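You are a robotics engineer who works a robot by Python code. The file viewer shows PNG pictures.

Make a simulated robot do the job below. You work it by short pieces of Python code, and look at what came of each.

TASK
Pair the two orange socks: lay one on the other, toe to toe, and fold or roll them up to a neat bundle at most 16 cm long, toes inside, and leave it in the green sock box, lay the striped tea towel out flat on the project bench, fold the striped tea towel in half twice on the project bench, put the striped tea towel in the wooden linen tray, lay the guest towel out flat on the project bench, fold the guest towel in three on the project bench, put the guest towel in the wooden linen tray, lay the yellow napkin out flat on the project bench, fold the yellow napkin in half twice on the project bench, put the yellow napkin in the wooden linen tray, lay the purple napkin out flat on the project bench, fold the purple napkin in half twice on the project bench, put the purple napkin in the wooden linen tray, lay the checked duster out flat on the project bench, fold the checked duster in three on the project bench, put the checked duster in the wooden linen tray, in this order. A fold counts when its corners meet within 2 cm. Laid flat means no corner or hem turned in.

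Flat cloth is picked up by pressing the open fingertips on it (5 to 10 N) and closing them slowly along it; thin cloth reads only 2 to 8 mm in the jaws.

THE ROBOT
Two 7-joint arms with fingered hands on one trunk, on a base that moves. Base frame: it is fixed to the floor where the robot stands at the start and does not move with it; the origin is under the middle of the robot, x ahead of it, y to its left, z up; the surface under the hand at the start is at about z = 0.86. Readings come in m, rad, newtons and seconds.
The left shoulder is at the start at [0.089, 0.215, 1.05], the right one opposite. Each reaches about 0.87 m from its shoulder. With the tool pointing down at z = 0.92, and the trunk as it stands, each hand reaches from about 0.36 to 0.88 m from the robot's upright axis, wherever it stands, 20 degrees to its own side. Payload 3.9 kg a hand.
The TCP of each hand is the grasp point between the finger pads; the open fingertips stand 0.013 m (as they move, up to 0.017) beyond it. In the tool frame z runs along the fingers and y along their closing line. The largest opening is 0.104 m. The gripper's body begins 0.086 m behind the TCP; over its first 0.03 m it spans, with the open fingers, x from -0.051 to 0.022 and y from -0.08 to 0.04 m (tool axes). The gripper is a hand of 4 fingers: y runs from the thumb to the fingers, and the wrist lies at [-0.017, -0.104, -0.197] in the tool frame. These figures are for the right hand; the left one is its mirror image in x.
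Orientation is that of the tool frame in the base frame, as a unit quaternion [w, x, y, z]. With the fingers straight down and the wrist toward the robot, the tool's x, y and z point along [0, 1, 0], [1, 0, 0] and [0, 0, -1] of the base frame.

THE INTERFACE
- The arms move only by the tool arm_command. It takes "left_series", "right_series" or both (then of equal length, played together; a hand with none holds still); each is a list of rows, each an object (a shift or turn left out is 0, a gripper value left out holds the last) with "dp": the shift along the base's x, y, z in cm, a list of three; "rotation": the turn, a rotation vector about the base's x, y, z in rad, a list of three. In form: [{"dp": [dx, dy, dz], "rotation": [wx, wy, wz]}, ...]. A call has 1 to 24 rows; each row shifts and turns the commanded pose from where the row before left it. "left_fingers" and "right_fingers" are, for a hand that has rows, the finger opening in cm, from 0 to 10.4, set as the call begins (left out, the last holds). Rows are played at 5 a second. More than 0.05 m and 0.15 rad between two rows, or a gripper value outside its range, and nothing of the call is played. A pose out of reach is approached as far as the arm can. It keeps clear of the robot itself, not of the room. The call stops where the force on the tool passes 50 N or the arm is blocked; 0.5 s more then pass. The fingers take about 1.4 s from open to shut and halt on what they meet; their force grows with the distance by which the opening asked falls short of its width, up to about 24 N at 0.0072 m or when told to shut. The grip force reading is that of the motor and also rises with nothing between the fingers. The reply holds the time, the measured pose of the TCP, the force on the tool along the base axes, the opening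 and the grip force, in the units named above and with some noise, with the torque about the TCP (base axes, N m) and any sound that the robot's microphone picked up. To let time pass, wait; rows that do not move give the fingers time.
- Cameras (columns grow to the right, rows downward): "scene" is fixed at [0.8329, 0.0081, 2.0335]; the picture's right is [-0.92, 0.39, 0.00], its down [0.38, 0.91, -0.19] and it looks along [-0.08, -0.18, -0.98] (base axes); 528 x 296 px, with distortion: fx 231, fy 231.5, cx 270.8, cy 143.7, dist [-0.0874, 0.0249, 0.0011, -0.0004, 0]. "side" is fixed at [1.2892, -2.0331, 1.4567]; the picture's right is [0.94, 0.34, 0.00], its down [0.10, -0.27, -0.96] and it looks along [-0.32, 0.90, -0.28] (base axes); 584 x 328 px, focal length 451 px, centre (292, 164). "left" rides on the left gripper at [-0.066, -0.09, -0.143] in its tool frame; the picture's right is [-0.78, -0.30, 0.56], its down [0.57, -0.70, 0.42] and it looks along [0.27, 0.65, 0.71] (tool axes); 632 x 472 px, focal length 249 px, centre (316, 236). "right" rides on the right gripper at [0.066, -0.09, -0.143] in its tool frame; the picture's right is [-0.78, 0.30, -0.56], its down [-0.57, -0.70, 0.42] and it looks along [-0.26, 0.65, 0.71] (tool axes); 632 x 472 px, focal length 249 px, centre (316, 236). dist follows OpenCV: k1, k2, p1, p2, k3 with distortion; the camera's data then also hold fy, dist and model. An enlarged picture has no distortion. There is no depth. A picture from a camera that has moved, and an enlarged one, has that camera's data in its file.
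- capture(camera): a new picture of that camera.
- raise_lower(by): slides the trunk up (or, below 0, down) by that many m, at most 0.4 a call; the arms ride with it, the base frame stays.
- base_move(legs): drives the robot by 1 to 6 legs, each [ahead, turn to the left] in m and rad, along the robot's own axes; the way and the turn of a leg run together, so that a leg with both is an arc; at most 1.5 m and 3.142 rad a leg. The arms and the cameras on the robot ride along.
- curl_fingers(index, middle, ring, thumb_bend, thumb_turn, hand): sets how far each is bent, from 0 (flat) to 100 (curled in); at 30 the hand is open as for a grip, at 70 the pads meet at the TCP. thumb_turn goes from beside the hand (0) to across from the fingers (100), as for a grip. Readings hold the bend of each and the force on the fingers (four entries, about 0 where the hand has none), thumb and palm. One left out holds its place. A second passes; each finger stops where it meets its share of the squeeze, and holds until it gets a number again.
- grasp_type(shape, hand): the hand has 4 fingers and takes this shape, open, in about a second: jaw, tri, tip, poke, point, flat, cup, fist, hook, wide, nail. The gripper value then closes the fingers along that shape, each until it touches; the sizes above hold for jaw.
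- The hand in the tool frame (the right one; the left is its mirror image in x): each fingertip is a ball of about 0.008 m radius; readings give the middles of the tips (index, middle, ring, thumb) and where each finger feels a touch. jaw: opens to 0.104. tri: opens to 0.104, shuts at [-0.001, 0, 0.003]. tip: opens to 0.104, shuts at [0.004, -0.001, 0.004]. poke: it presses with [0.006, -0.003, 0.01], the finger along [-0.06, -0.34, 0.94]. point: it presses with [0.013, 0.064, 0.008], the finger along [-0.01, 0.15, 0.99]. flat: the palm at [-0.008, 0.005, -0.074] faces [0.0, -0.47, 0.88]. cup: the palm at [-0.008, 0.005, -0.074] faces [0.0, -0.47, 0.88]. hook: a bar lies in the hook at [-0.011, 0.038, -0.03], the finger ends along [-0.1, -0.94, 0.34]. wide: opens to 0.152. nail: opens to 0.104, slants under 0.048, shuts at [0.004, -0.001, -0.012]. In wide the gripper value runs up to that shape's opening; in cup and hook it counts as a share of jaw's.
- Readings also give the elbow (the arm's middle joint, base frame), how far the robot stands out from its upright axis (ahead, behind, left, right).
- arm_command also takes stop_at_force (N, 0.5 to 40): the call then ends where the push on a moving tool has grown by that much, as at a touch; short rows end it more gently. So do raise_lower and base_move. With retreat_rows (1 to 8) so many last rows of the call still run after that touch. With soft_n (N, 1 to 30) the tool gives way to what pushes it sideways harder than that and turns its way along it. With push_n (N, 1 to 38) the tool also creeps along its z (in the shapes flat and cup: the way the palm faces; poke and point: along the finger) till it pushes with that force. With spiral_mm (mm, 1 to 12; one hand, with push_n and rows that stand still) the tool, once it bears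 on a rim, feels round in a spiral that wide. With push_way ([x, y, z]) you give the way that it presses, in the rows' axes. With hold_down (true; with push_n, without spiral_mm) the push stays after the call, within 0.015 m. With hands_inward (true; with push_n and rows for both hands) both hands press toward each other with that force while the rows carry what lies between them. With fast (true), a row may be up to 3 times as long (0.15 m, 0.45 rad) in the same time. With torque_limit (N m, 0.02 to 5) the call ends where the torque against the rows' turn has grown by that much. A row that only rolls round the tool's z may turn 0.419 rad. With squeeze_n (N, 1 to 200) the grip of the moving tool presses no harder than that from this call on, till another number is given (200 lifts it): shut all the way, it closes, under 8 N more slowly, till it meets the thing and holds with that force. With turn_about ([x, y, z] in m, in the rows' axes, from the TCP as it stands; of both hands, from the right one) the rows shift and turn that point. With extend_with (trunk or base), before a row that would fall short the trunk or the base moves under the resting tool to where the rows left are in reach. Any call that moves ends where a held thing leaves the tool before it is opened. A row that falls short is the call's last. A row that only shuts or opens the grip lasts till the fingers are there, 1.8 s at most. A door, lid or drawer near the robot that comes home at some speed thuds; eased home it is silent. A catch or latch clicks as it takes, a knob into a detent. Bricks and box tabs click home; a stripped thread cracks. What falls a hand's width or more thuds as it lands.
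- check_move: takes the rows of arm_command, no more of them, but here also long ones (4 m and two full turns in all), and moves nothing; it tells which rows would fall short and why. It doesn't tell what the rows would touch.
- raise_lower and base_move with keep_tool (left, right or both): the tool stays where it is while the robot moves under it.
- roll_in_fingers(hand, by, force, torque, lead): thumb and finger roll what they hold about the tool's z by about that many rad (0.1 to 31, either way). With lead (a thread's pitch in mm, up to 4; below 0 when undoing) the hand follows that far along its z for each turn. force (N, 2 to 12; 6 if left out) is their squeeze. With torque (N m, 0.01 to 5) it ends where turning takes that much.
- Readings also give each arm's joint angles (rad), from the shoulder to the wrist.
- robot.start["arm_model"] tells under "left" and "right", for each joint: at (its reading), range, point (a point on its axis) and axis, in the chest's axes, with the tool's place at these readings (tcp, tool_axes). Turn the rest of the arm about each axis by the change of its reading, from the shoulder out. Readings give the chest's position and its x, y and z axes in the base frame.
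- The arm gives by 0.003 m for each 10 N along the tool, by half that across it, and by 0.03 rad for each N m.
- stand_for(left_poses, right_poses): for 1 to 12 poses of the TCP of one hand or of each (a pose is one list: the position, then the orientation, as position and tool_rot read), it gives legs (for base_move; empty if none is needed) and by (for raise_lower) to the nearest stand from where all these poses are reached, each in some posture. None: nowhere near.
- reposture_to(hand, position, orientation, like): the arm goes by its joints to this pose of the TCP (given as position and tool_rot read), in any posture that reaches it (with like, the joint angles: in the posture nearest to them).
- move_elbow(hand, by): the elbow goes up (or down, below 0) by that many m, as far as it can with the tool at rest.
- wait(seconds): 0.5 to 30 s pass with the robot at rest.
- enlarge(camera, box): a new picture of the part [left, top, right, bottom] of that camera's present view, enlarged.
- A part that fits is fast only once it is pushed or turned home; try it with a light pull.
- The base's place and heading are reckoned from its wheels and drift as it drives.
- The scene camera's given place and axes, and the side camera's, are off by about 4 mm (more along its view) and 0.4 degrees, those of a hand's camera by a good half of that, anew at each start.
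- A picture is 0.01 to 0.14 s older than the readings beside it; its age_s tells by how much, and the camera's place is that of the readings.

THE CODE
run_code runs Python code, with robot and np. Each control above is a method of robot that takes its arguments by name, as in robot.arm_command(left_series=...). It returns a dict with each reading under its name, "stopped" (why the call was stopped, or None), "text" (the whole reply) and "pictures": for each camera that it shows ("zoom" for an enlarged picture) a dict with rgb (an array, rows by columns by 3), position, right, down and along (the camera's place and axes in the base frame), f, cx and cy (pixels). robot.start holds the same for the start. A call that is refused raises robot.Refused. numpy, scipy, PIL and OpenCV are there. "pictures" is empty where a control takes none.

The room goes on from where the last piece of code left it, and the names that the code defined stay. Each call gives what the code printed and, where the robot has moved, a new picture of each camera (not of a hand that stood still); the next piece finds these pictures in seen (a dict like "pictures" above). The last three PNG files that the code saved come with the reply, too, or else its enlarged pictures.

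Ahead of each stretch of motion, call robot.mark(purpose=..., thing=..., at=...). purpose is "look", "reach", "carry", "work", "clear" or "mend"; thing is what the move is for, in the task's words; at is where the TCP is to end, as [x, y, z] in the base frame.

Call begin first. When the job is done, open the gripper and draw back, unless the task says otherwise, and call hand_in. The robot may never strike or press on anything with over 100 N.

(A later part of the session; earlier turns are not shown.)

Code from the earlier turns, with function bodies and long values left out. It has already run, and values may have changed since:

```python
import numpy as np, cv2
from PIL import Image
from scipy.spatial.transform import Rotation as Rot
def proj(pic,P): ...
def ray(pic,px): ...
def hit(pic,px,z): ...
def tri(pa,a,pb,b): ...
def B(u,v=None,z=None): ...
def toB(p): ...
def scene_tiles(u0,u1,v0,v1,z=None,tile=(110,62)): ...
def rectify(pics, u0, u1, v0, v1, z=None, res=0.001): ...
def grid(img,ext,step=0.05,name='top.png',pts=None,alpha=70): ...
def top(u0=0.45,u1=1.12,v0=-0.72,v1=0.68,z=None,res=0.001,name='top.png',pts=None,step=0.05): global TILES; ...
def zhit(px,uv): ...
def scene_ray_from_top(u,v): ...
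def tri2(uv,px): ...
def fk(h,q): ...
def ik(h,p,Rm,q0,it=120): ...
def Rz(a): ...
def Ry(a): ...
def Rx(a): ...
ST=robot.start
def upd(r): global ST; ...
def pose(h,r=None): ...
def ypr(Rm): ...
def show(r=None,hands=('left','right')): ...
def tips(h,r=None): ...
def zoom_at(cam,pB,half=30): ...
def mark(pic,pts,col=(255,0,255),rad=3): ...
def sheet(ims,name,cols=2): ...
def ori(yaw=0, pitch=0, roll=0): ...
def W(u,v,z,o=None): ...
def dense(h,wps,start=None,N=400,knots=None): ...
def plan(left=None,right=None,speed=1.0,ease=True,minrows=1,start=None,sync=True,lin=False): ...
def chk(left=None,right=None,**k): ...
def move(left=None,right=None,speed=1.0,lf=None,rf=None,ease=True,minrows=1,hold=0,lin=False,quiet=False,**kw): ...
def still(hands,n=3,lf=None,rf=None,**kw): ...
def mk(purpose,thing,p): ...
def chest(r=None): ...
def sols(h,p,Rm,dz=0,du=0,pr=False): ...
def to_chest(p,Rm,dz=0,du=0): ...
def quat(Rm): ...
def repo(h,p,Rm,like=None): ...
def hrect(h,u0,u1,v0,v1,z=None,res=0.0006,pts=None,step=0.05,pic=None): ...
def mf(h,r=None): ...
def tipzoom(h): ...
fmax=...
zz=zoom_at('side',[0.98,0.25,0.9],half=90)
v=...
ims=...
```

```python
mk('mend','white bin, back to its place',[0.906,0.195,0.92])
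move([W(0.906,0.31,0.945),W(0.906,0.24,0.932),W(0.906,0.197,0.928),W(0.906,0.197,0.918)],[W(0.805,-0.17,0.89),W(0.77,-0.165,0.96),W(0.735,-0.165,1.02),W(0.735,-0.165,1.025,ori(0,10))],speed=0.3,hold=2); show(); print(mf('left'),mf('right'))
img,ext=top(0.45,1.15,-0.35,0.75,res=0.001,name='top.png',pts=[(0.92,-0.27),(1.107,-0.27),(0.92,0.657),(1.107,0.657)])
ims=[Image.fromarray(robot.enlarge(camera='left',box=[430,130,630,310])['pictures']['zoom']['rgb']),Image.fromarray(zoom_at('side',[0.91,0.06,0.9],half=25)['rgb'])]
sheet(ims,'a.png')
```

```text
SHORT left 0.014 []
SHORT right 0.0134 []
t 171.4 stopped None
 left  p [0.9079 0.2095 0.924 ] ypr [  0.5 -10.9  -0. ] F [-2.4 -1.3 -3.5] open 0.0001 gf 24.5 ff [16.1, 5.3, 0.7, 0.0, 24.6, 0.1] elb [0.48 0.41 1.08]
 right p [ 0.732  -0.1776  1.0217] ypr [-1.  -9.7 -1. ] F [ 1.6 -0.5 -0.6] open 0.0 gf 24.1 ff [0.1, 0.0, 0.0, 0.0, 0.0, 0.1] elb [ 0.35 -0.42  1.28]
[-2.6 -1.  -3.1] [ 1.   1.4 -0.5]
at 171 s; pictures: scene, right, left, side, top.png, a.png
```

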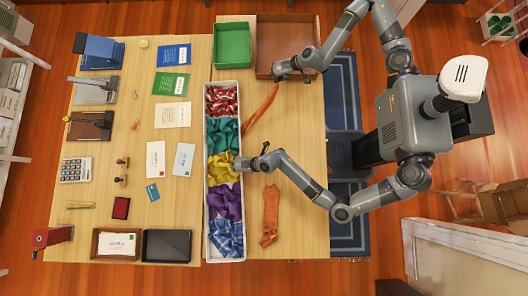

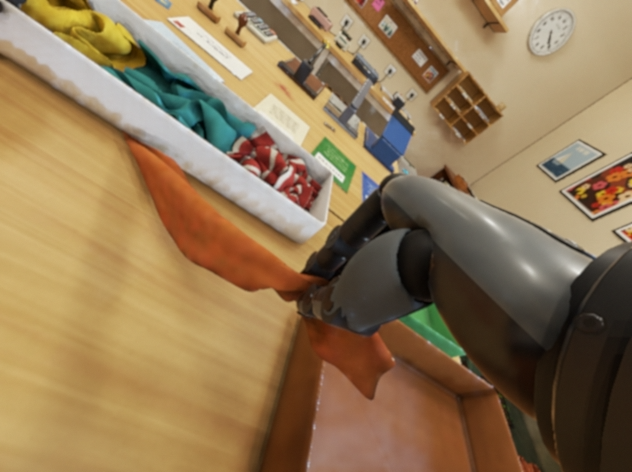

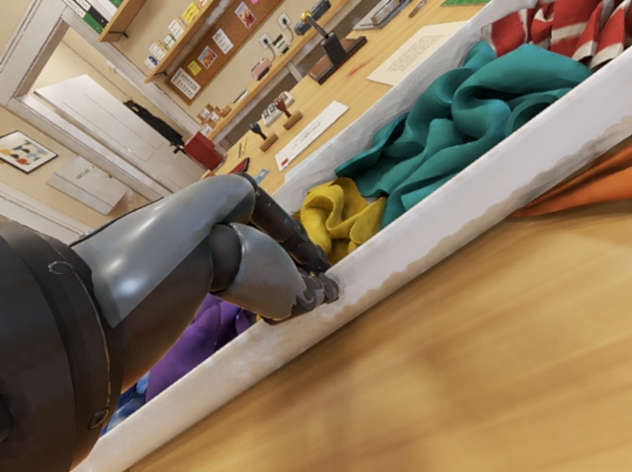

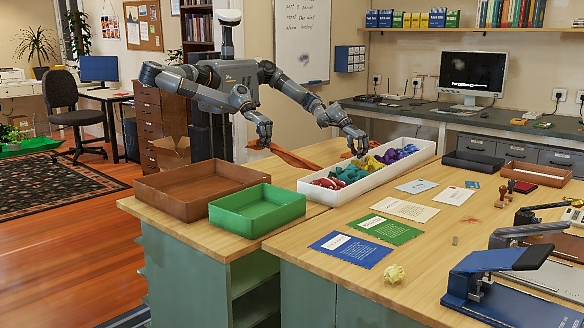

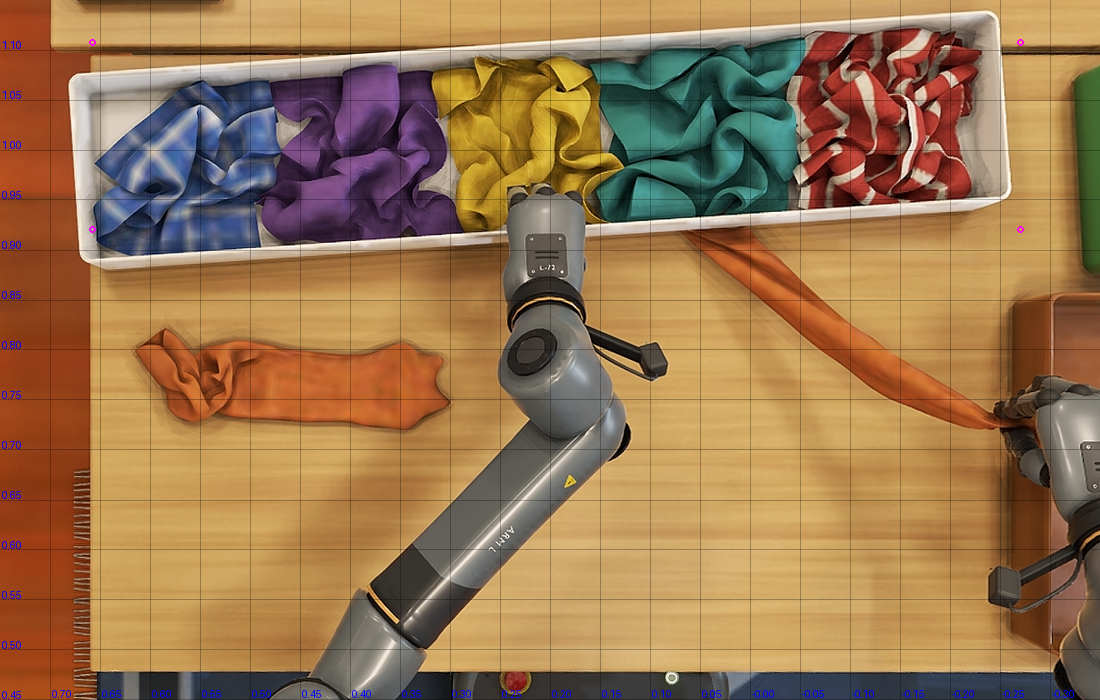

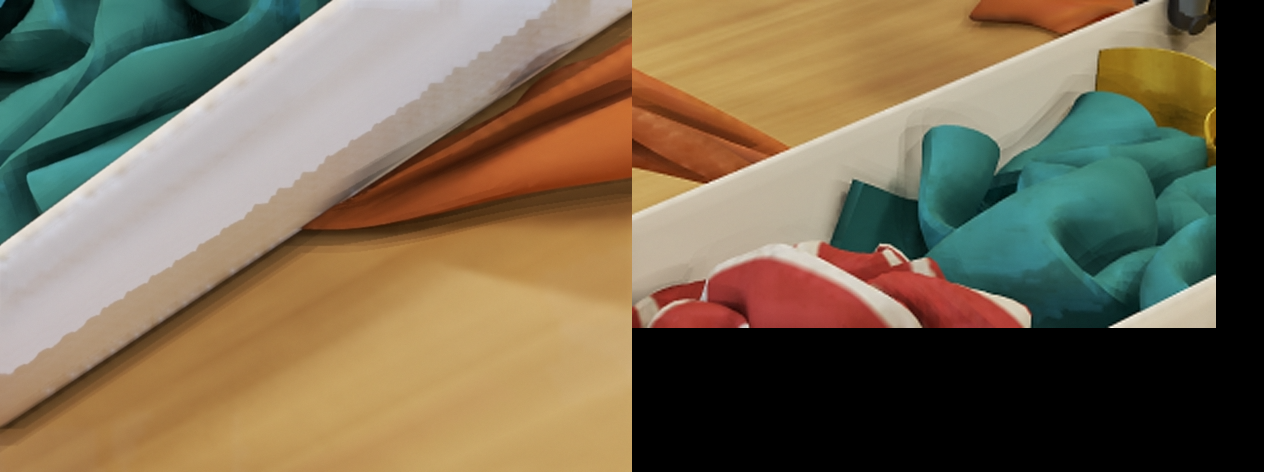

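```python
mk('mend','white bin, near wall beside the caught corner',[0.914,0.10,0.918])
move([W(0.907,0.205,0.917)],None,speed=0.3,hold=1)
still(['left'],3,lf=2.6)
move([W(0.908,0.19,0.955),W(0.914,0.12,0.955,ori(2,13)),W(0.916,0.105,0.916,ori(3,13))],None,speed=0.45,hold=1)
still(['left'],6,lf=0,squeeze_n=200); show(hands=['left'])
move([W(0.908,0.095,0.916,ori(-2,12))],[W(0.79,-0.13,1.10,ori(0,18)),W(0.835,-0.115,1.16,ori(0,25))],speed=0.4,hold=2); show(); print(mf('left'),mf('right'))
Image.fromarray(robot.enlarge(camera='left',box=[330,200,530,350])['pictures']['zoom']['rgb']).save('a.png')
img,ext=top(0.7,1.15,-0.35,0.75,res=0.0012,name='top.png',pts=[(0.92,-0.27),(1.107,-0.27),(0.92,0.657),(1.107,0.657)])
```

```text
SHORT left 0.0122 []
t 179.0 stopped None
 left  p [0.9163 0.1018 0.9037] ypr [  2.9 -12.4  -0.1] F [-2.3 -0.1  0.3] open 0.0001 gf 23.5 ff [11.4, 6.5, 3.9, 0.0, 23.8, 0.0] elb [0.5  0.33 1.07]
t 182.5 stopped None
 left  p [0.9063 0.0977 0.9161] ypr [ -1.5 -12.1   0.3] F [-0.4 -0.3 -4.2] open 0.0001 gf 23.9 ff [13.9, 6.8, 3.2, 0.0, 23.6, 0.1] elb [0.5  0.34 1.08]
 right p [ 0.8334 -0.1151  1.1598] ypr [  0.2 -25.4   0.1] F [ 0.8  0.5 -1.7] open 0.0 gf 23.7 ff [0.1, 0.1, 0.1, 0.1, 0.0, 0.1] elb [ 0.42 -0.39  1.27]
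[ 0.4 -0.7 -4.5] [ 0.6  0.8 -1.3]
at 183 s; pictures: scene, right, left, side, a.png, top.png
```

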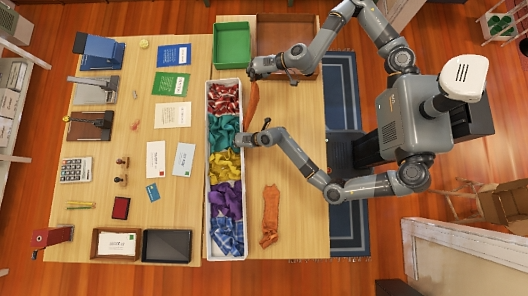

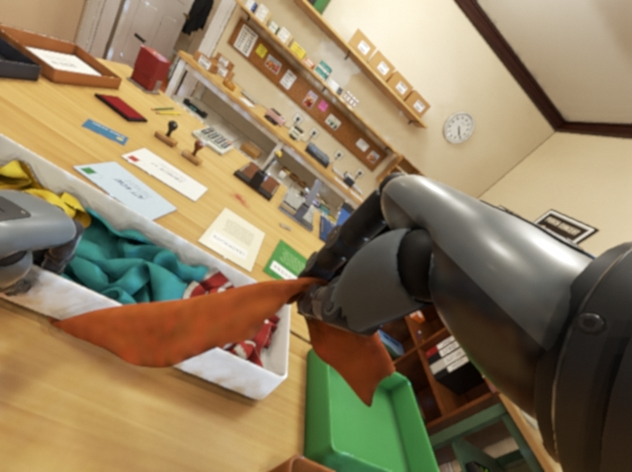

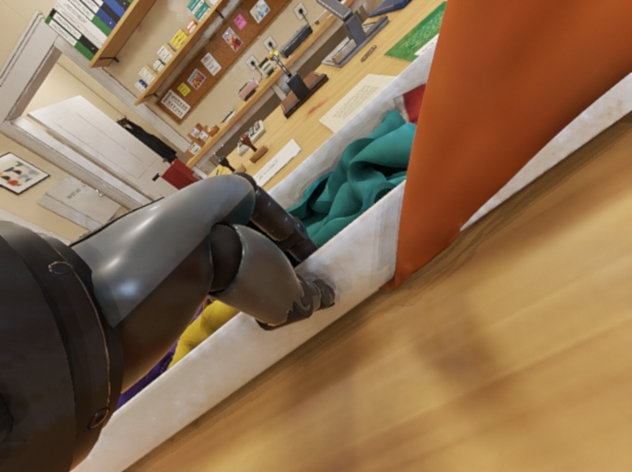

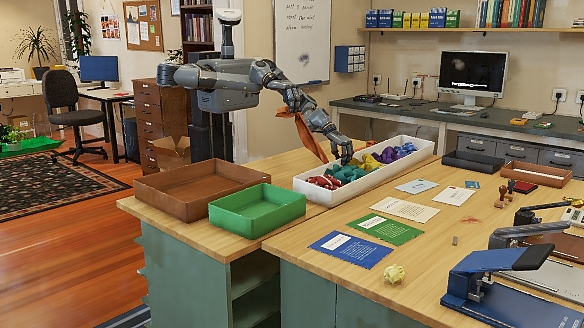

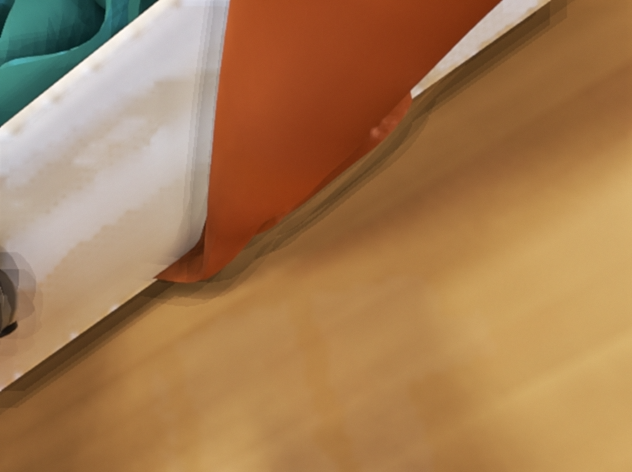

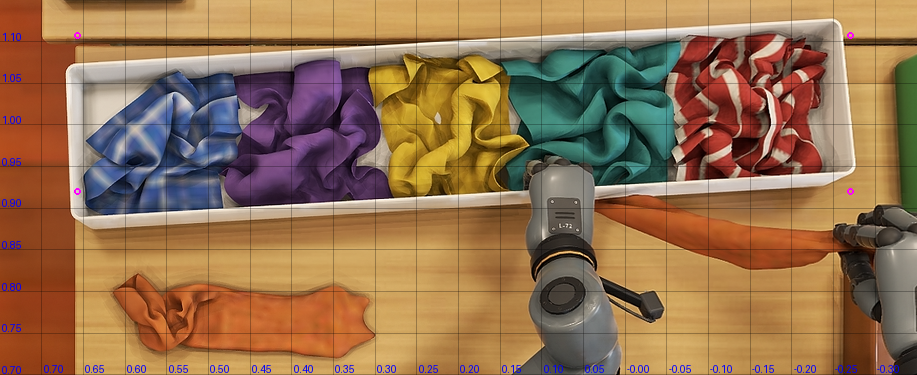

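```python
mk('mend','orange sock (right one), cuff caught in the bin',[0.81,-0.17,1.24])
d=np.array([-0.22,-0.51,0.83]); p=pose('right')[0].copy(); fmax=0
for s in (0.035,0.02,0.015,0.012,0.012,0.010,0.010,0.010):
    p=p+d*s
    move(None,[(p.copy(),None)],speed=0.35,hold=2)
    f=mf('right'); n=np.linalg.norm(f); print(np.round(pose('right')[0],3),f,np.round(pose('left')[0],3),np.round(toB(ST['left_ft_force']),1))
    if n>27 or n<fmax-4: break
    fmax=max(fmax,n)
Image.fromarray(robot.enlarge(camera='left',box=[330,200,530,350])['pictures']['zoom']['rgb']).save('a.png')
```

```text
[ 0.827 -0.132  1.188] [ 1.5  2.8 -5. ] [0.908 0.097 0.919] [-2.6 -2.4  0.4]
[ 0.821 -0.142  1.204] [ 1.6  4.6 -7.6] [0.907 0.095 0.922] [-3.2 -3.3  3.4]
[ 0.818 -0.149  1.216] [  3.1   6.7 -12. ] [0.907 0.093 0.924] [-2.2 -6.   6.5]
[ 0.814 -0.156  1.226] [  3.6   8.8 -14.8] [0.907 0.093 0.925] [-3.7 -7.4 10. ]
[ 0.815 -0.162  1.236] [  4.4  10.4 -17.9] [0.907 0.09  0.927] [ -4.4 -10.1  13.2]
[ 0.81  -0.169  1.246] [  4.2  11.4 -19.1] [0.907 0.09  0.929] [-4.7 -9.5 14.2]
[ 0.806 -0.171  1.253] [  5.4  13.  -21.7] [0.907 0.088 0.929] [ -5.4 -12.4  17.7]
[ 0.809 -0.18   1.26 ] [  6.2  14.6 -24.7] [0.906 0.088 0.933] [ -5.6 -14.1  20.6]
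at 191 s; pictures: scene, right, left, side, a.png
```

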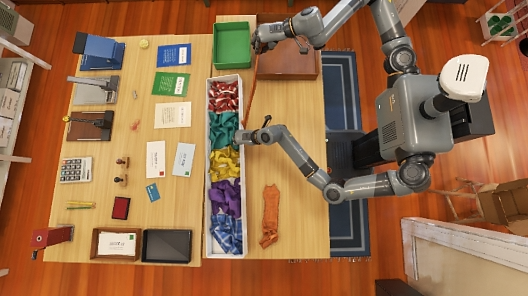

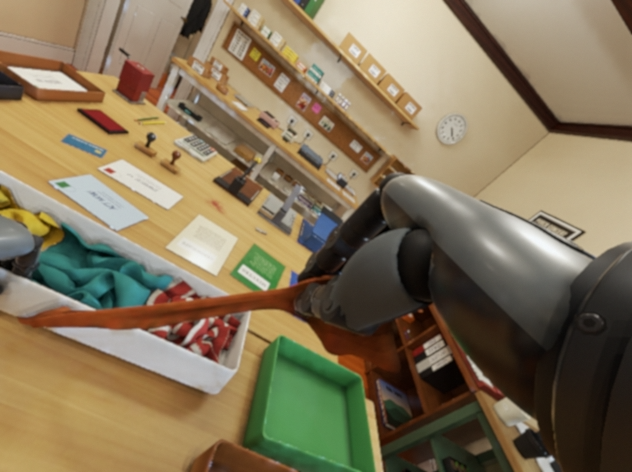

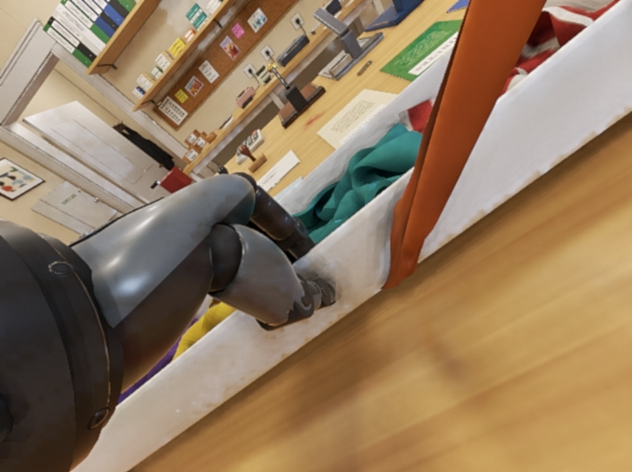

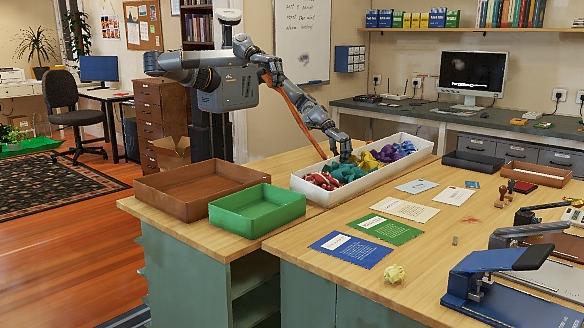

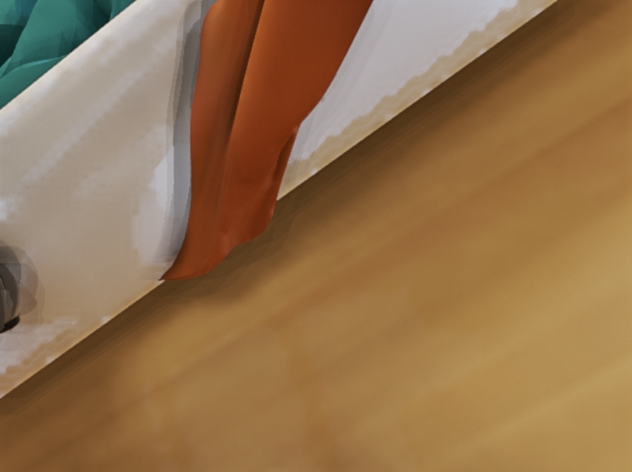

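```python
mk('mend','orange sock (right one), cuff caught in the bin',[0.55,-0.15,0.89])
move(None,[W(0.80,-0.12,1.14,ori(0,20)),W(0.70,-0.11,1.02,ori(-15,8)),W(0.655,-0.12,0.93,ori(-25,0))],speed=0.55,hold=2); show(); print(mf('right'))
r=upd(robot.raise_lower(by=0.075,keep_tool='both')); show(); print(ST['chest position'])
chk(None,[W(0.61,-0.125,0.885),W(0.52,-0.165,0.885)])
```

```text
SHORT right 0.014 []
t 194.5 stopped None
 left  p [0.9076 0.0979 0.9167] ypr [ -1.8 -11.9   0.1] F [ 0.7 -0.1 -5.8] open 0.0001 gf 23.5 ff [13.0, 7.4, 3.8, 0.0, 23.6, 0.1] elb [0.5  0.34 1.08]
 right p [ 0.6519 -0.1231  0.9433] ypr [-24.9  -0.7  -0.4] F [-0.7 -0.8 -0.6] open 0.0 gf 23.8 ff [0.0, 0.0, 0.0, 0.1, 0.0, 0.0] elb [ 0.4  -0.4   1.22]
[0.1 0.3 0.3]
t 196.3 stopped None
 left  p [0.9069 0.0964 0.915 ] ypr [ -1.8 -11.9   0.1] F [ 0.2  0.1 -5.4] open 0.0001 gf 23.6 ff [13.1, 7.4, 3.7, 0.0, 23.6, 0.1] elb [0.48 0.32 1.13]
 right p [ 0.6518 -0.1228  0.9433] ypr [-25.4  -0.5  -0.6] F [ 0.  -0.9  0. ] open 0.0 gf 24.2 ff [0.0, 0.0, 0.1, 0.0, 0.1, 0.1] elb [ 0.41 -0.39  1.26]
[0.1863, 0.0002, 1.3082]
5 rows: every row is in reach
right fingertips at the last pose, as now bent (base frame): [[0.423, -0.352, 0.881], [0.408, -0.363, 0.881], [0.394, -0.374, 0.886], [0.408, -0.346, 0.881]]
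at 196 s; pictures: scene, right, left, side
```

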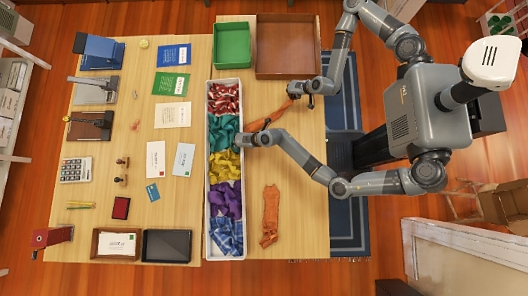

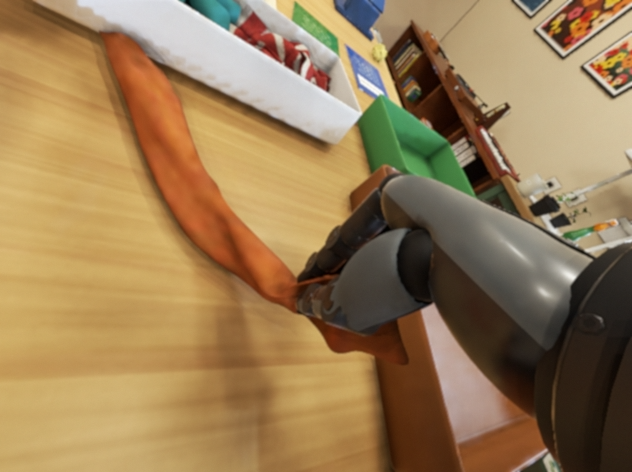

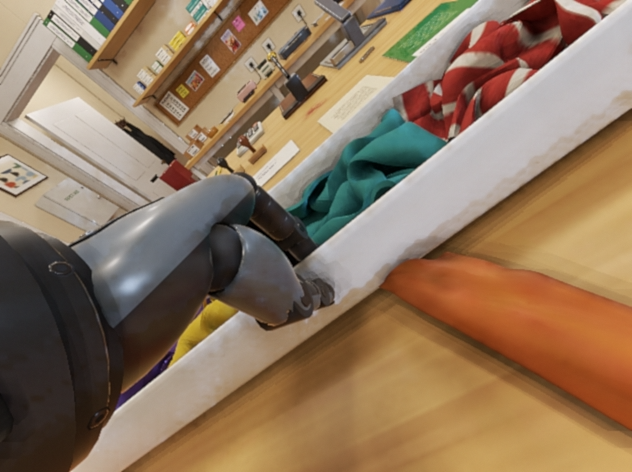

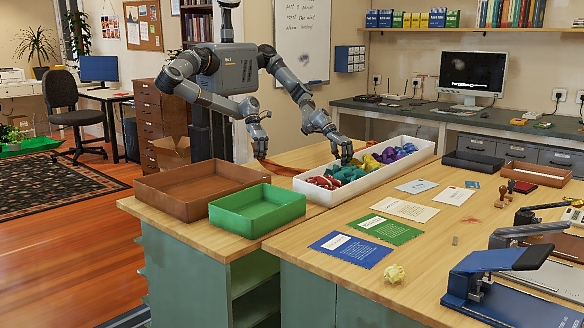

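```python
d=np.array([-0.89,-0.45,0]); p=np.array([0.60,-0.10,0.886]); fmax=0
move([W(0.907,0.094,0.918)],[(p.copy(),None)],speed=0.45,hold=1)
for s in (0.035,0.02,0.015,0.012,0.012,0.010,0.010):
    p=p+d*s
    move(None,[(p.copy(),None)],speed=0.35,hold=2)
    f=mf('right'); n=np.linalg.norm(f); print(np.round(pose('right')[0],3),f,np.round(pose('left')[0],3),np.round(toB(ST['left_ft_force']),1),ST['left_opening'])
    if n>29 or n<fmax-2.5 or (s<0.02 and n<fmax+0.5): break
    fmax=max(fmax,n)
Image.fromarray(robot.enlarge(camera='left',box=[330,200,530,350])['pictures']['zoom']['rgb']).save('a.png')
img,ext=top(0.45,1.15,-0.35,0.75,res=0.0012,name='top.png',pts=[(0.92,-0.27),(1.107,-0.27),(0.92,0.657),(1.107,0.657)])
```

```text
[ 0.567 -0.116  0.886] [3.2 1.7 0.9] [0.906 0.094 0.92 ] [-4.8 -0.6 -3.8] 0.0001
[ 0.553 -0.124  0.888] [6.  2.7 0.2] [0.906 0.093 0.919] [-6.3 -2.1 -3.3] 0.0001
[ 0.541 -0.129  0.886] [9.6 5.1 0.6] [0.906 0.092 0.921] [-10.4  -4.1  -3.9] 0.0001
[ 0.527 -0.138  0.887] [13.1  6.4  0.6] [0.904 0.091 0.921] [-13.4  -4.2  -2.5] 0.0001
[ 0.517 -0.141  0.887] [16.8  8.1  0.5] [0.903 0.088 0.922] [-16.1  -6.3  -2.3] 0.0001
[ 0.51  -0.147  0.885] [19.6  9.2  0.2] [0.901 0.087 0.921] [-19.2  -7.6  -2.1] 0.0001
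[ 0.5   -0.15   0.889] [22.1 11.   0.4] [0.9   0.084 0.922] [-23.4  -9.5  -0.8] 0.0001
at 205 s; pictures: scene, right, left, side, a.png, top.png
```

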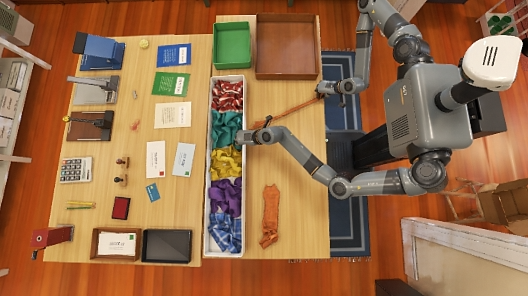

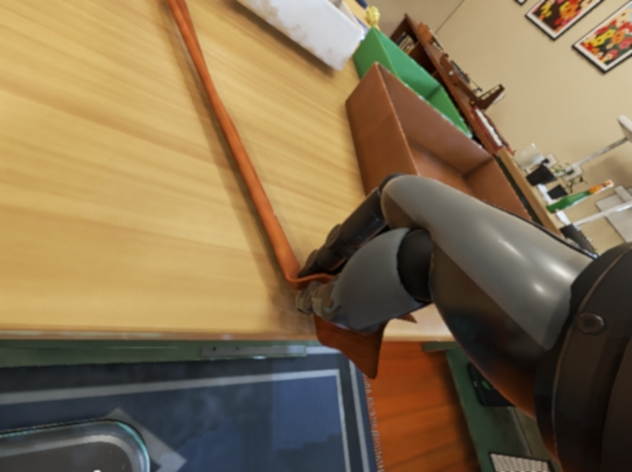

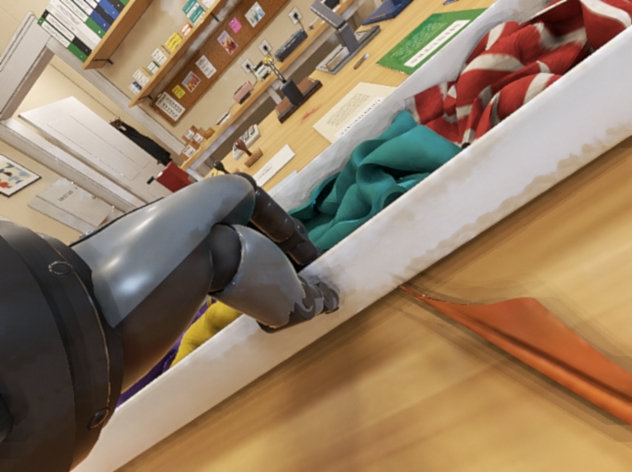

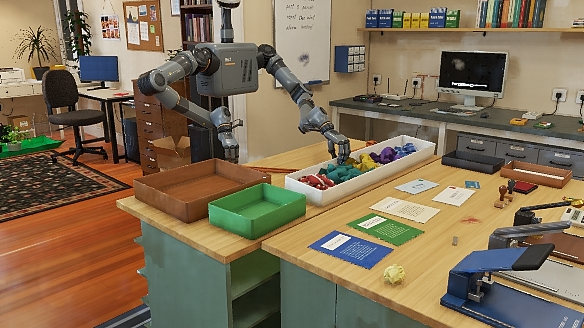

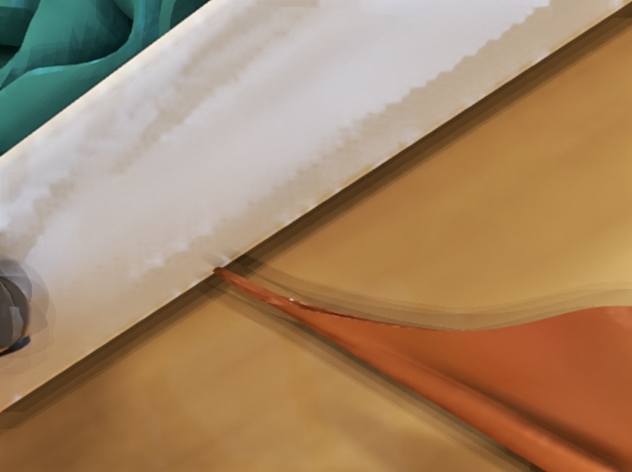

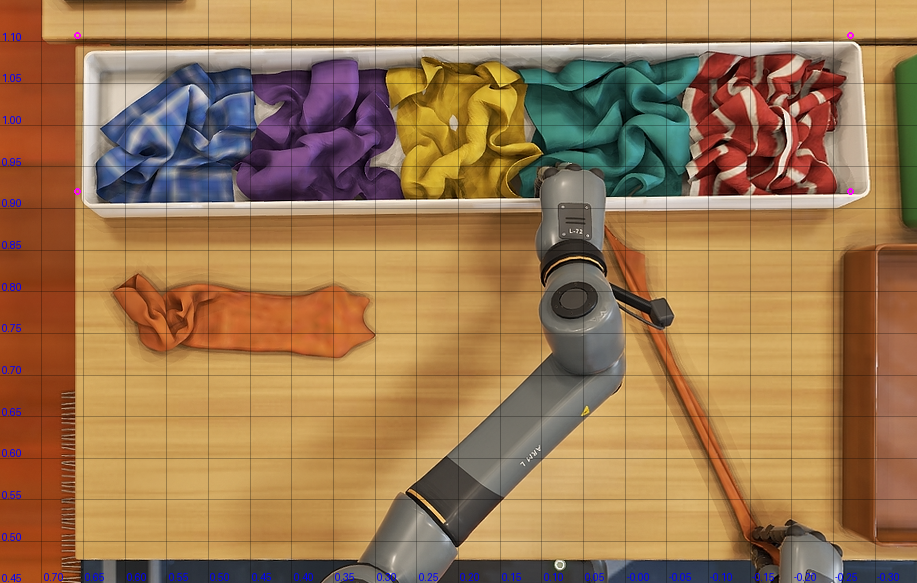

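```python
pl=pose('left')[0].copy(); pr=pose('right')[0].copy(); fmax=24
for i in range(4):
    pl=pose('left')[0]+[0.006,0.002,0]; pr=pose('right')[0]+[-0.005,-0.002,0]
    move([(pl,None)],[(pr,None)],speed=0.3,hold=2)
    f=mf('right'); n=np.linalg.norm(f); print(np.round(pose('right')[0],3),f,np.round(pose('left')[0],3),mf('left'),ST['left_opening'],ST['left_finger forces'])
    if n>34 or n<fmax-2.5: break
    fmax=max(fmax,n)
Image.fromarray(robot.enlarge(camera='left',box=[330,200,530,350])['pictures']['zoom']['rgb']).save('a.png')
img,ext=top(0.45,1.15,-0.35,0.75,res=0.0012,name='top.png',pts=[(0.92,-0.27),(1.107,-0.27),(0.92,0.657),(1.107,0.657)])
```

```text
SHORT left 0.0125 []
SHORT right 0.0113 []
[ 0.487 -0.157  0.883] [-0.3 -0.2  0.4] [0.914 0.096 0.92 ] [ 0.4 -0.3 -5.9] 0.0001 [12.8, 6.5, 3.8, 0.0, 23.2, 0.1]
at 207 s; pictures: scene, right, left, side, a.png, top.png
```

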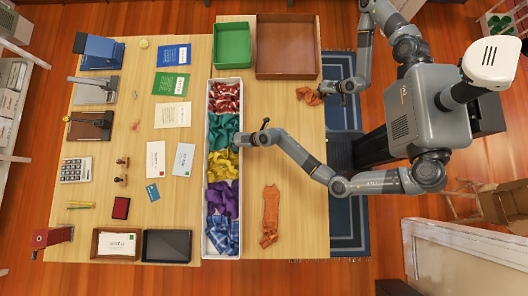

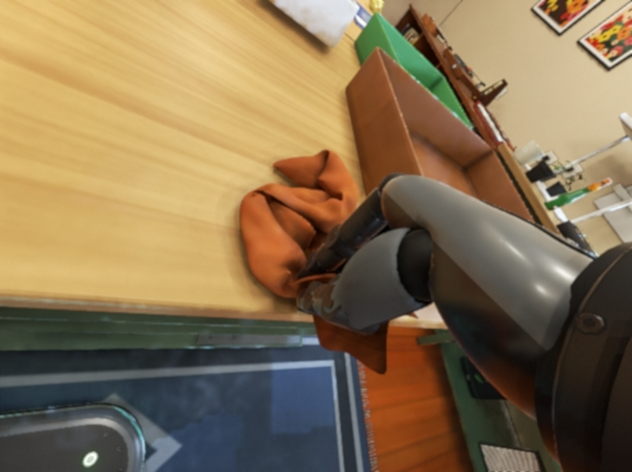

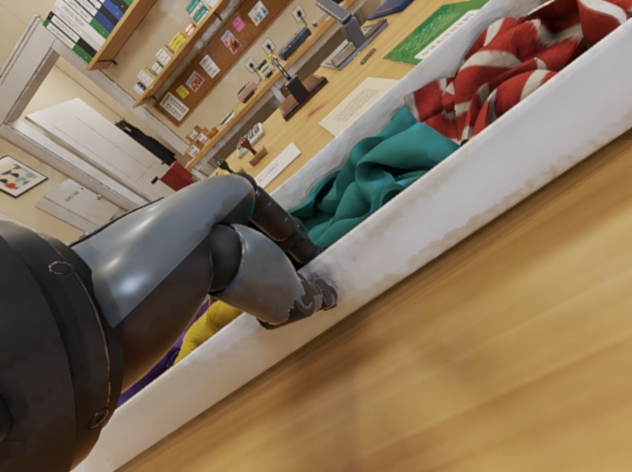

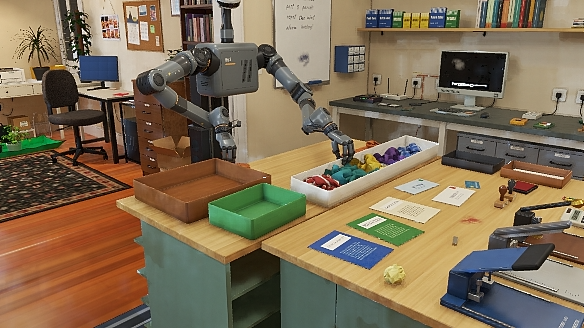

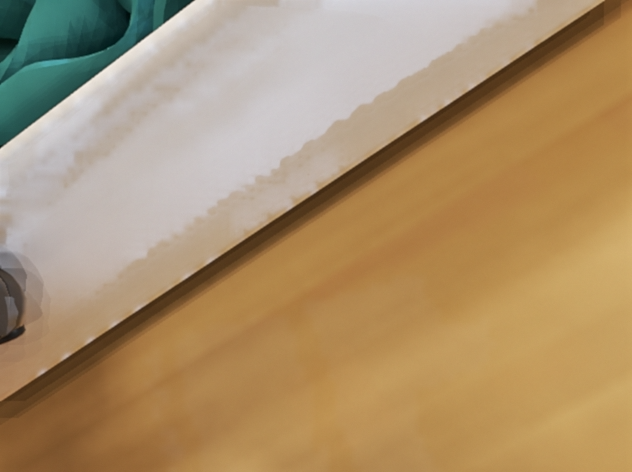

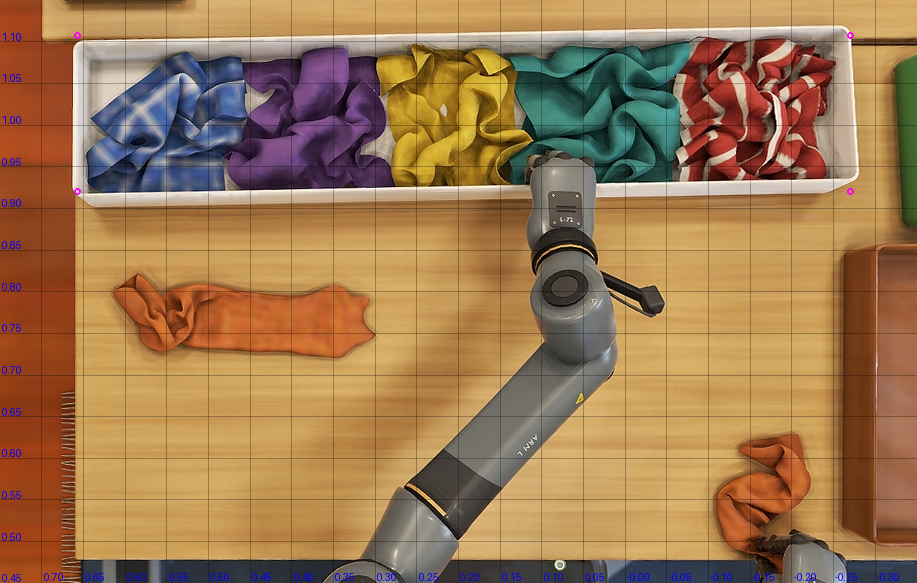

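```python
CMD={'left':None,'right':None}
def cur(h):
    if CMD[h] is not None and np.linalg.norm(CMD[h][0]-pose(h)[0])<0.02: return CMD[h]
    p,Rm=pose(h); return p-np.array([0,0,0.0003*max(0,ST[h+'_ft_force'][2]) if ST[h+'_ft_force'][2]>2 else 0]),Rm
def dense(h,wps,start=None):
    p0,Ra=start or cur(h); P=[p0]; Rs=[Ra]
    for p,o in wps:
        P.append(np.asarray(p,float)); Rs.append(Rs[-1] if o is None else o)
    P=np.array(P); RR=Rot.from_matrix(np.array(Rs))
    c=np.maximum(np.linalg.norm(np.diff(P,axis=0),axis=1)/0.045,(RR[1:]*RR[:-1].inv()).magnitude()/0.135)+1e-3
    return P,RR,c
def move(left=None,right=None,speed=1.0,lf=None,rf=None,ease=True,minrows=1,hold=0,lin=False,**kw):
    s=plan(left,right,speed,ease,minrows,lin=lin); ends={}
    for h,w in (('left',left),('right',right)):
        if w is not None:
            P,RR,_=dense(h,w); ends[h]=(P[-1],RR[-1].as_matrix())
    for h in s: s[h]+= [{'dp':[0,0,0]}]*hold
    n=len(next(iter(s.values()))); nc=int(np.ceil(n/24)); per=int(np.ceil(n/nc))
    for i in range(0,n,per):
        a={h:rows[i:i+per] for h,rows in s.items()}
        if i==0:
            if lf is not None: a['left_fingers']=lf
            if rf is not None: a['right_fingers']=rf
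        r=upd(robot.arm_command(**a,**kw))
        if r['stopped']: print('STOPPED:',r['stopped']); break
    for h in ends:
        e=pose(h)[0]-ends[h][0]
        if r['stopped'] or 'push_n' in kw or 'stop_at_force' in kw: CMD[h]=None; continue
        loaded=np.linalg.norm(ST[h+'_ft_force'])>2.5
        if np.linalg.norm(e)>0.005: print('OFF',h,np.round(e,4),'loaded' if loaded else '')
        CMD[h]=ends[h] if (loaded or np.linalg.norm(e)<0.002) else None
    return r
def still(hands,n=3,lf=None,rf=None,**kw):
    a={h+'_series':[{'dp':[0,0,0]}]*n for h in hands}
    if lf is not None: a['left_fingers']=lf
    if rf is not None: a['right_fingers']=rf
    r=upd(robot.arm_command(**a,**kw))
    if r['stopped']: print('STOPPED:',r['stopped'])
    if 'push_n' in kw or r['stopped']:
        for h in hands: CMD[h]=None
    return r
def chk(left=None,right=None,v=False,**k):
    s=plan(left,right,**k); n=len(next(iter(s.values())))
    if n>24:
        g=int(np.ceil(n/24)); s2={}
        for h,rows in s.items():
            s2[h]=[]
            for i in range(0,n,g):
                R_=Rot.identity()
                for x in rows[i:i+g]: R_=Rot.from_rotvec(x['rotation'])*R_
                s2[h].append({'dp':np.sum([x['dp'] for x in rows[i:i+g]],0).tolist(),'rotation':R_.as_rotvec().tolist()})
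        s=s2
    r=robot.check_move(**s); ok='every row is in reach' in r['text']
    if not ok or v: print(n,'rows:',' | '.join(l[:420] for l in r['text'].split('\n') if 'fingertips' not in l))
    return ok
mk('mend','white bin, set down',[0.909,0.096,0.904])
move([W(0.909,0.096,0.904,ori(-1.5,12))],None,speed=0.2,hold=1); print(mf('left'))
still(['left'],3,lf=2.6)
Lw=[W(0.905,0.10,0.965),W(0.82,0.28,1.03,ori(-12,8)),W(0.72,0.45,1.05,ori(-25,0))]
Rw=[W(0.54,-0.14,0.96),W(0.63,-0.06,1.13,ori(-25,8)),W(0.70,0.10,1.25,ori(-25,15))]
if chk(Lw,Rw):
    mk('carry','orange sock (right one), to lay it out',Rw[-1][0])
    move(Lw,Rw,speed=0.6,hold=3); show()
    sheet([Image.fromarray(zoom_at('side',[0.7,0.1,1.07],half=85)['rgb']),Image.fromarray(robot.capture(camera='left')['pictures']['left']['rgb'])],'a.png')
```

```text
[ 1.6 -1.5 -2. ]
15 rows: right hand would fall short: row 10, 11, 12, 13, 14, 15 (row 10: the arm would meet the robot's body; short by 0.012 m and 0.0 rad; another posture of the arm reaches the last pose; with extend_with the robot looks for a place from which the rows are in reach)
at 210 s; pictures: scene, left, side
```

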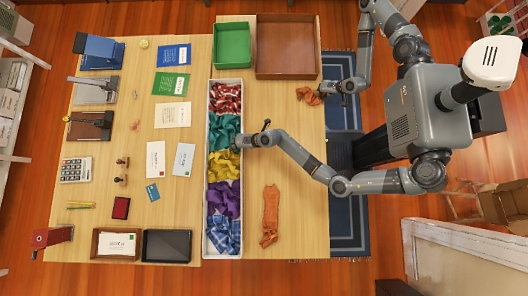

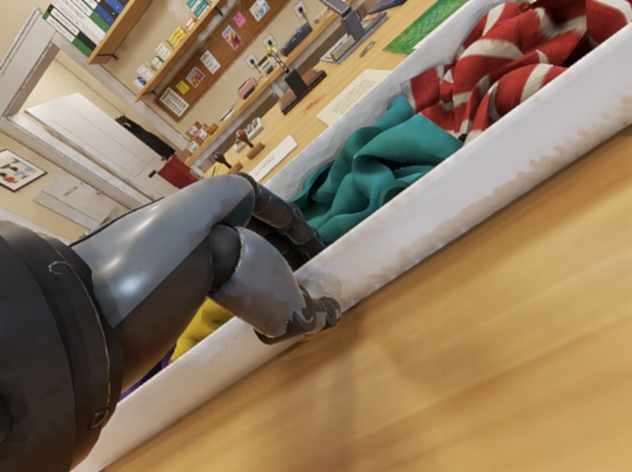

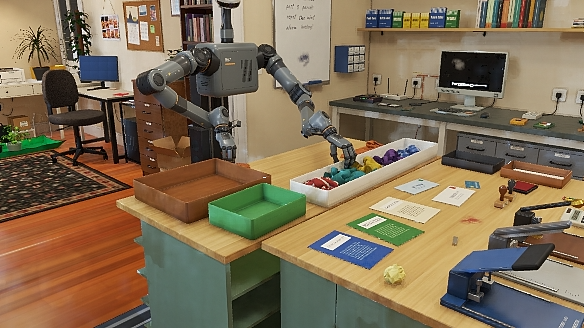

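```python
print(ST['left_joint angles'],ST['right_joint angles'])
for Rw in ([W(0.56,-0.15,0.96,ori(-20)),W(0.67,-0.08,1.12,ori(-12,5)),W(0.76,0.10,1.245,ori(-8,10))],
           [W(0.56,-0.15,0.96,ori(-15)),W(0.67,-0.08,1.12,ori(0,5)),W(0.75,0.10,1.245,ori(10,10))]):
    if chk(Lw,Rw):
        mk('carry','orange sock (right one), to lay it out',Rw[-1][0])
        move(Lw,Rw,speed=0.6,hold=3); show()
        sheet([Image.fromarray(zoom_at('side',[0.75,0.1,1.07],half=85)['rgb']),Image.fromarray(robot.capture(camera='left')['pictures']['left']['rgb'])],'a.png')
        break
```

```text
[0.855, 0.264, -1.044, 0.977, 0.094, -0.806, 1.197] [0.576, 1.382, -1.827, 2.452, -0.232, -1.412, 2.264]
t 216.8 stopped None
 left  p [0.7181 0.4532 1.0482] ypr [-24.9  -0.1  -0. ] F [ 1.1 -0.1 -0.4] open 0.0264 gf 0.0 ff [0.1, 0.0, 0.0, 0.0, 0.0, 0.0] elb [0.29 0.58 1.31]
 right p [0.7586 0.1007 1.2461] ypr [ -7.9 -10.1  -0.3] F [ 0.  -0.5 -0.1] open 0.0 gf 23.5 ff [0.0, 0.0, 0.0, 0.1, 0.1, 0.0] elb [ 0.53 -0.17  1.22]
at 217 s; pictures: scene, right, left, side, a.png
```

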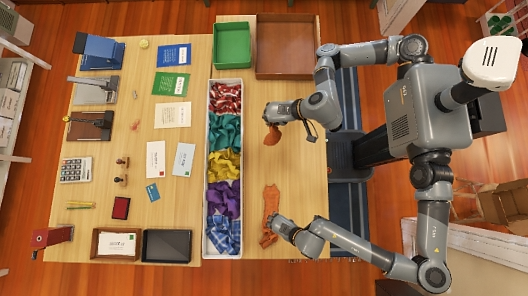

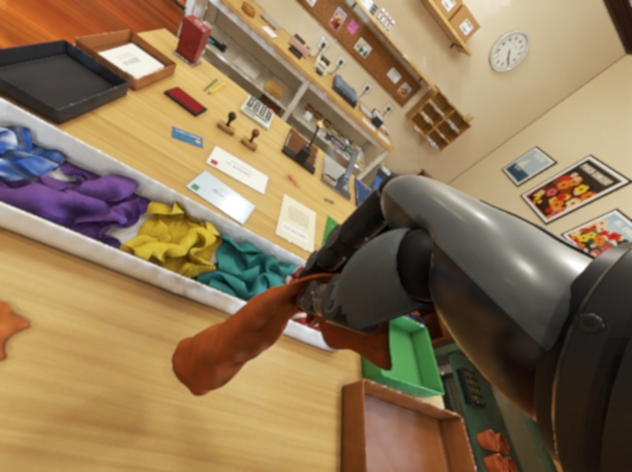

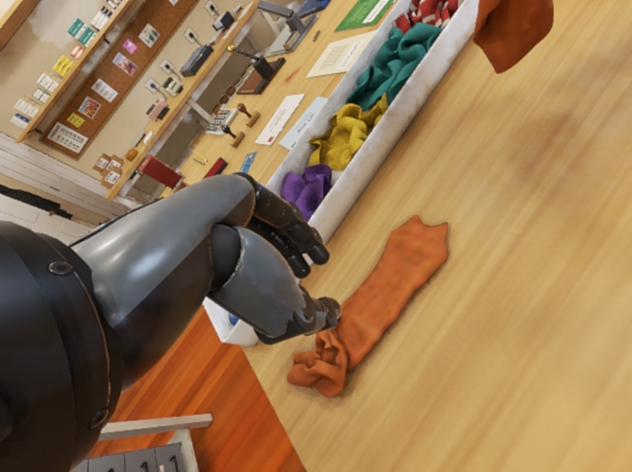

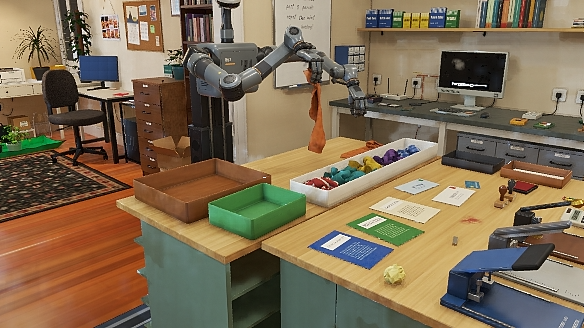

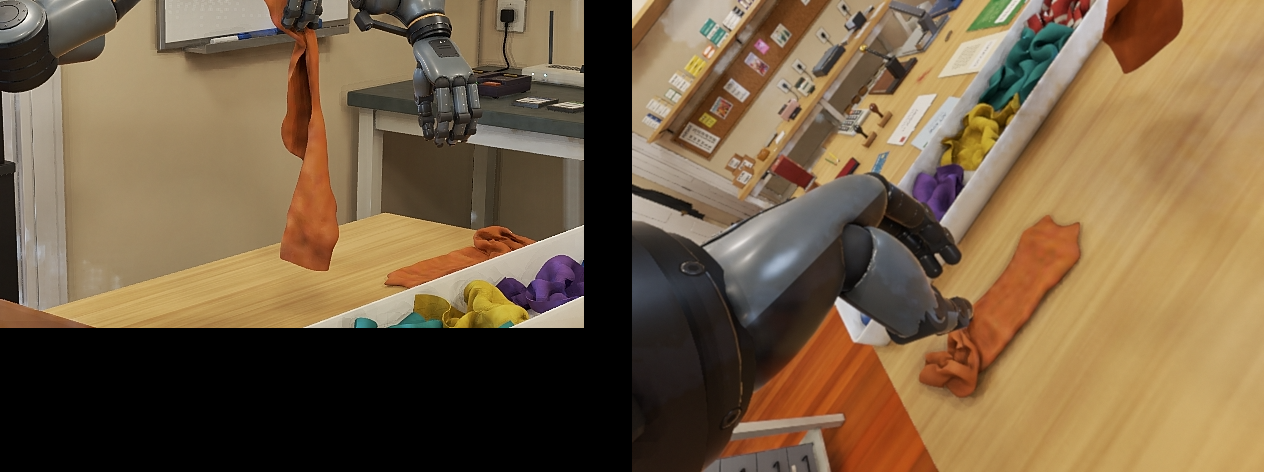

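```python
zs=zoom_at('side',[0.76,0.1,0.96],half=40); zl=robot.enlarge(camera='left',box=[440,0,600,110])['pictures']['zoom']; zr=robot.enlarge(camera='right',box=[150,260,330,410])['pictures']['zoom']; zc=zoom_at('scene',[0.76,0.1,0.95],half=40)
sheet([Image.fromarray(z['rgb']) for z in (zs,zl,zr,zc)],'a.png')
```

```text
at 220 s; pictures: a.png
```

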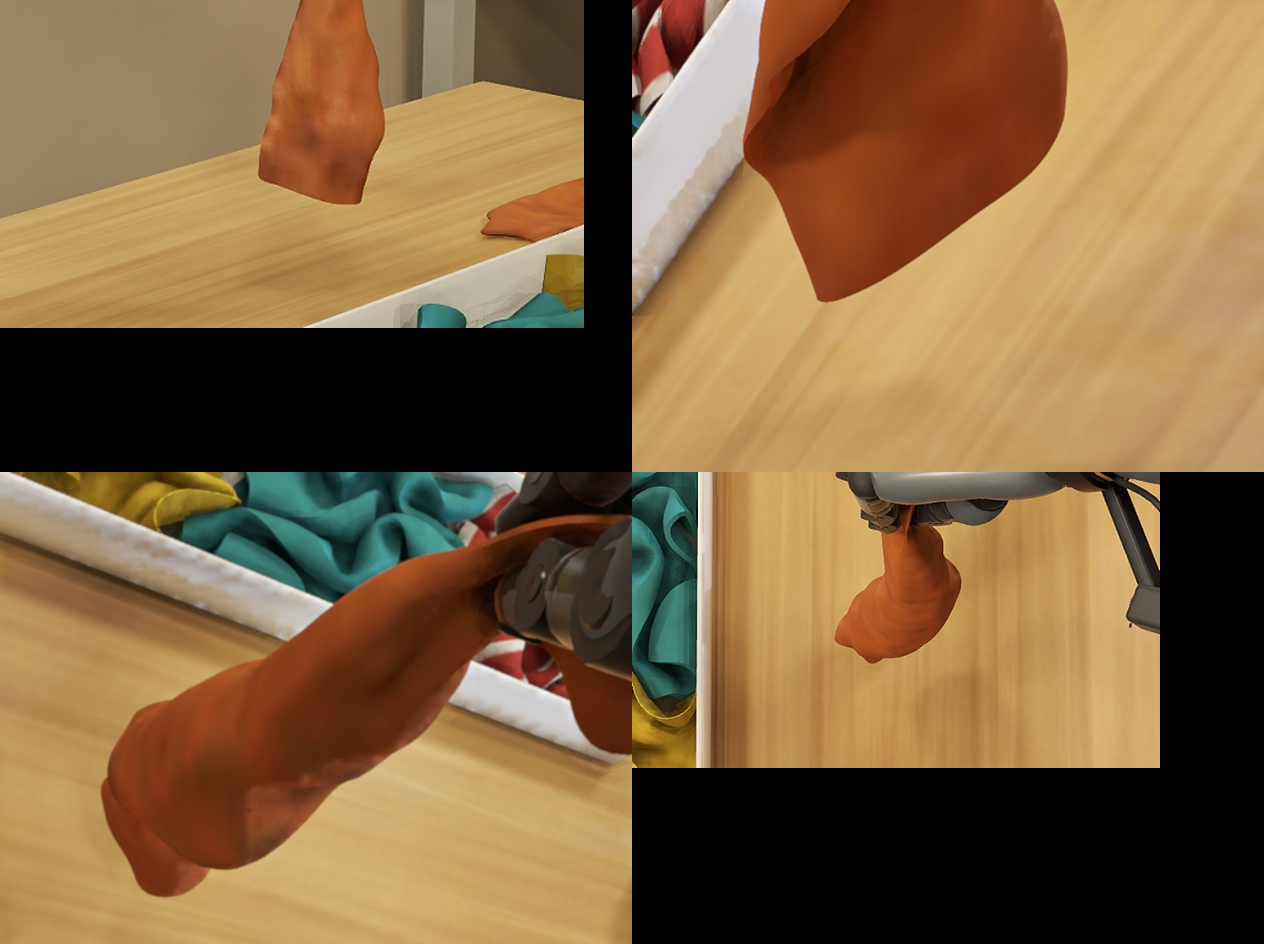

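```python
Rw=[W(0.745,0.20,1.22,ori(-8,10)),W(0.735,0.19,1.17,ori(-10,8)),W(0.69,0.04,1.04,ori(-8,4)),W(0.70,-0.10,0.955,ori(10,0))]
if chk(None,Rw):
    mk('carry','orange sock (right one), laid out',Rw[-1][0])
    move(None,Rw,speed=0.5,hold=2); show()
    img,ext=top(0.45,0.95,-0.3,0.7,res=0.001,name='top.png')
    sheet([Image.fromarray(zoom_at('side',[0.72,0.05,0.9],half=60)['rgb']),Image.fromarray(robot.capture(camera='left')['pictures']['left']['rgb'])],'a.png')
```

```text
t 226.6 stopped None
 left  p [0.7183 0.453  1.0483] ypr [-24.9  -0.1  -0. ] F [ 0.6  0.2 -0.1] open 0.0264 gf 0.1 ff [0.1, 0.1, 0.1, 0.0, 0.0, 0.1] elb [0.29 0.58 1.31]
 right p [ 0.7003 -0.1004  0.9554] ypr [10.2 -0.3 -0.1] F [ 0.7 -0.   0.3] open 0.0 gf 23.7 ff [0.1, 0.1, 0.0, 0.1, 0.0, 0.0] elb [ 0.38 -0.4   1.22]
at 227 s; pictures: scene, right, side, top.png, a.png
```

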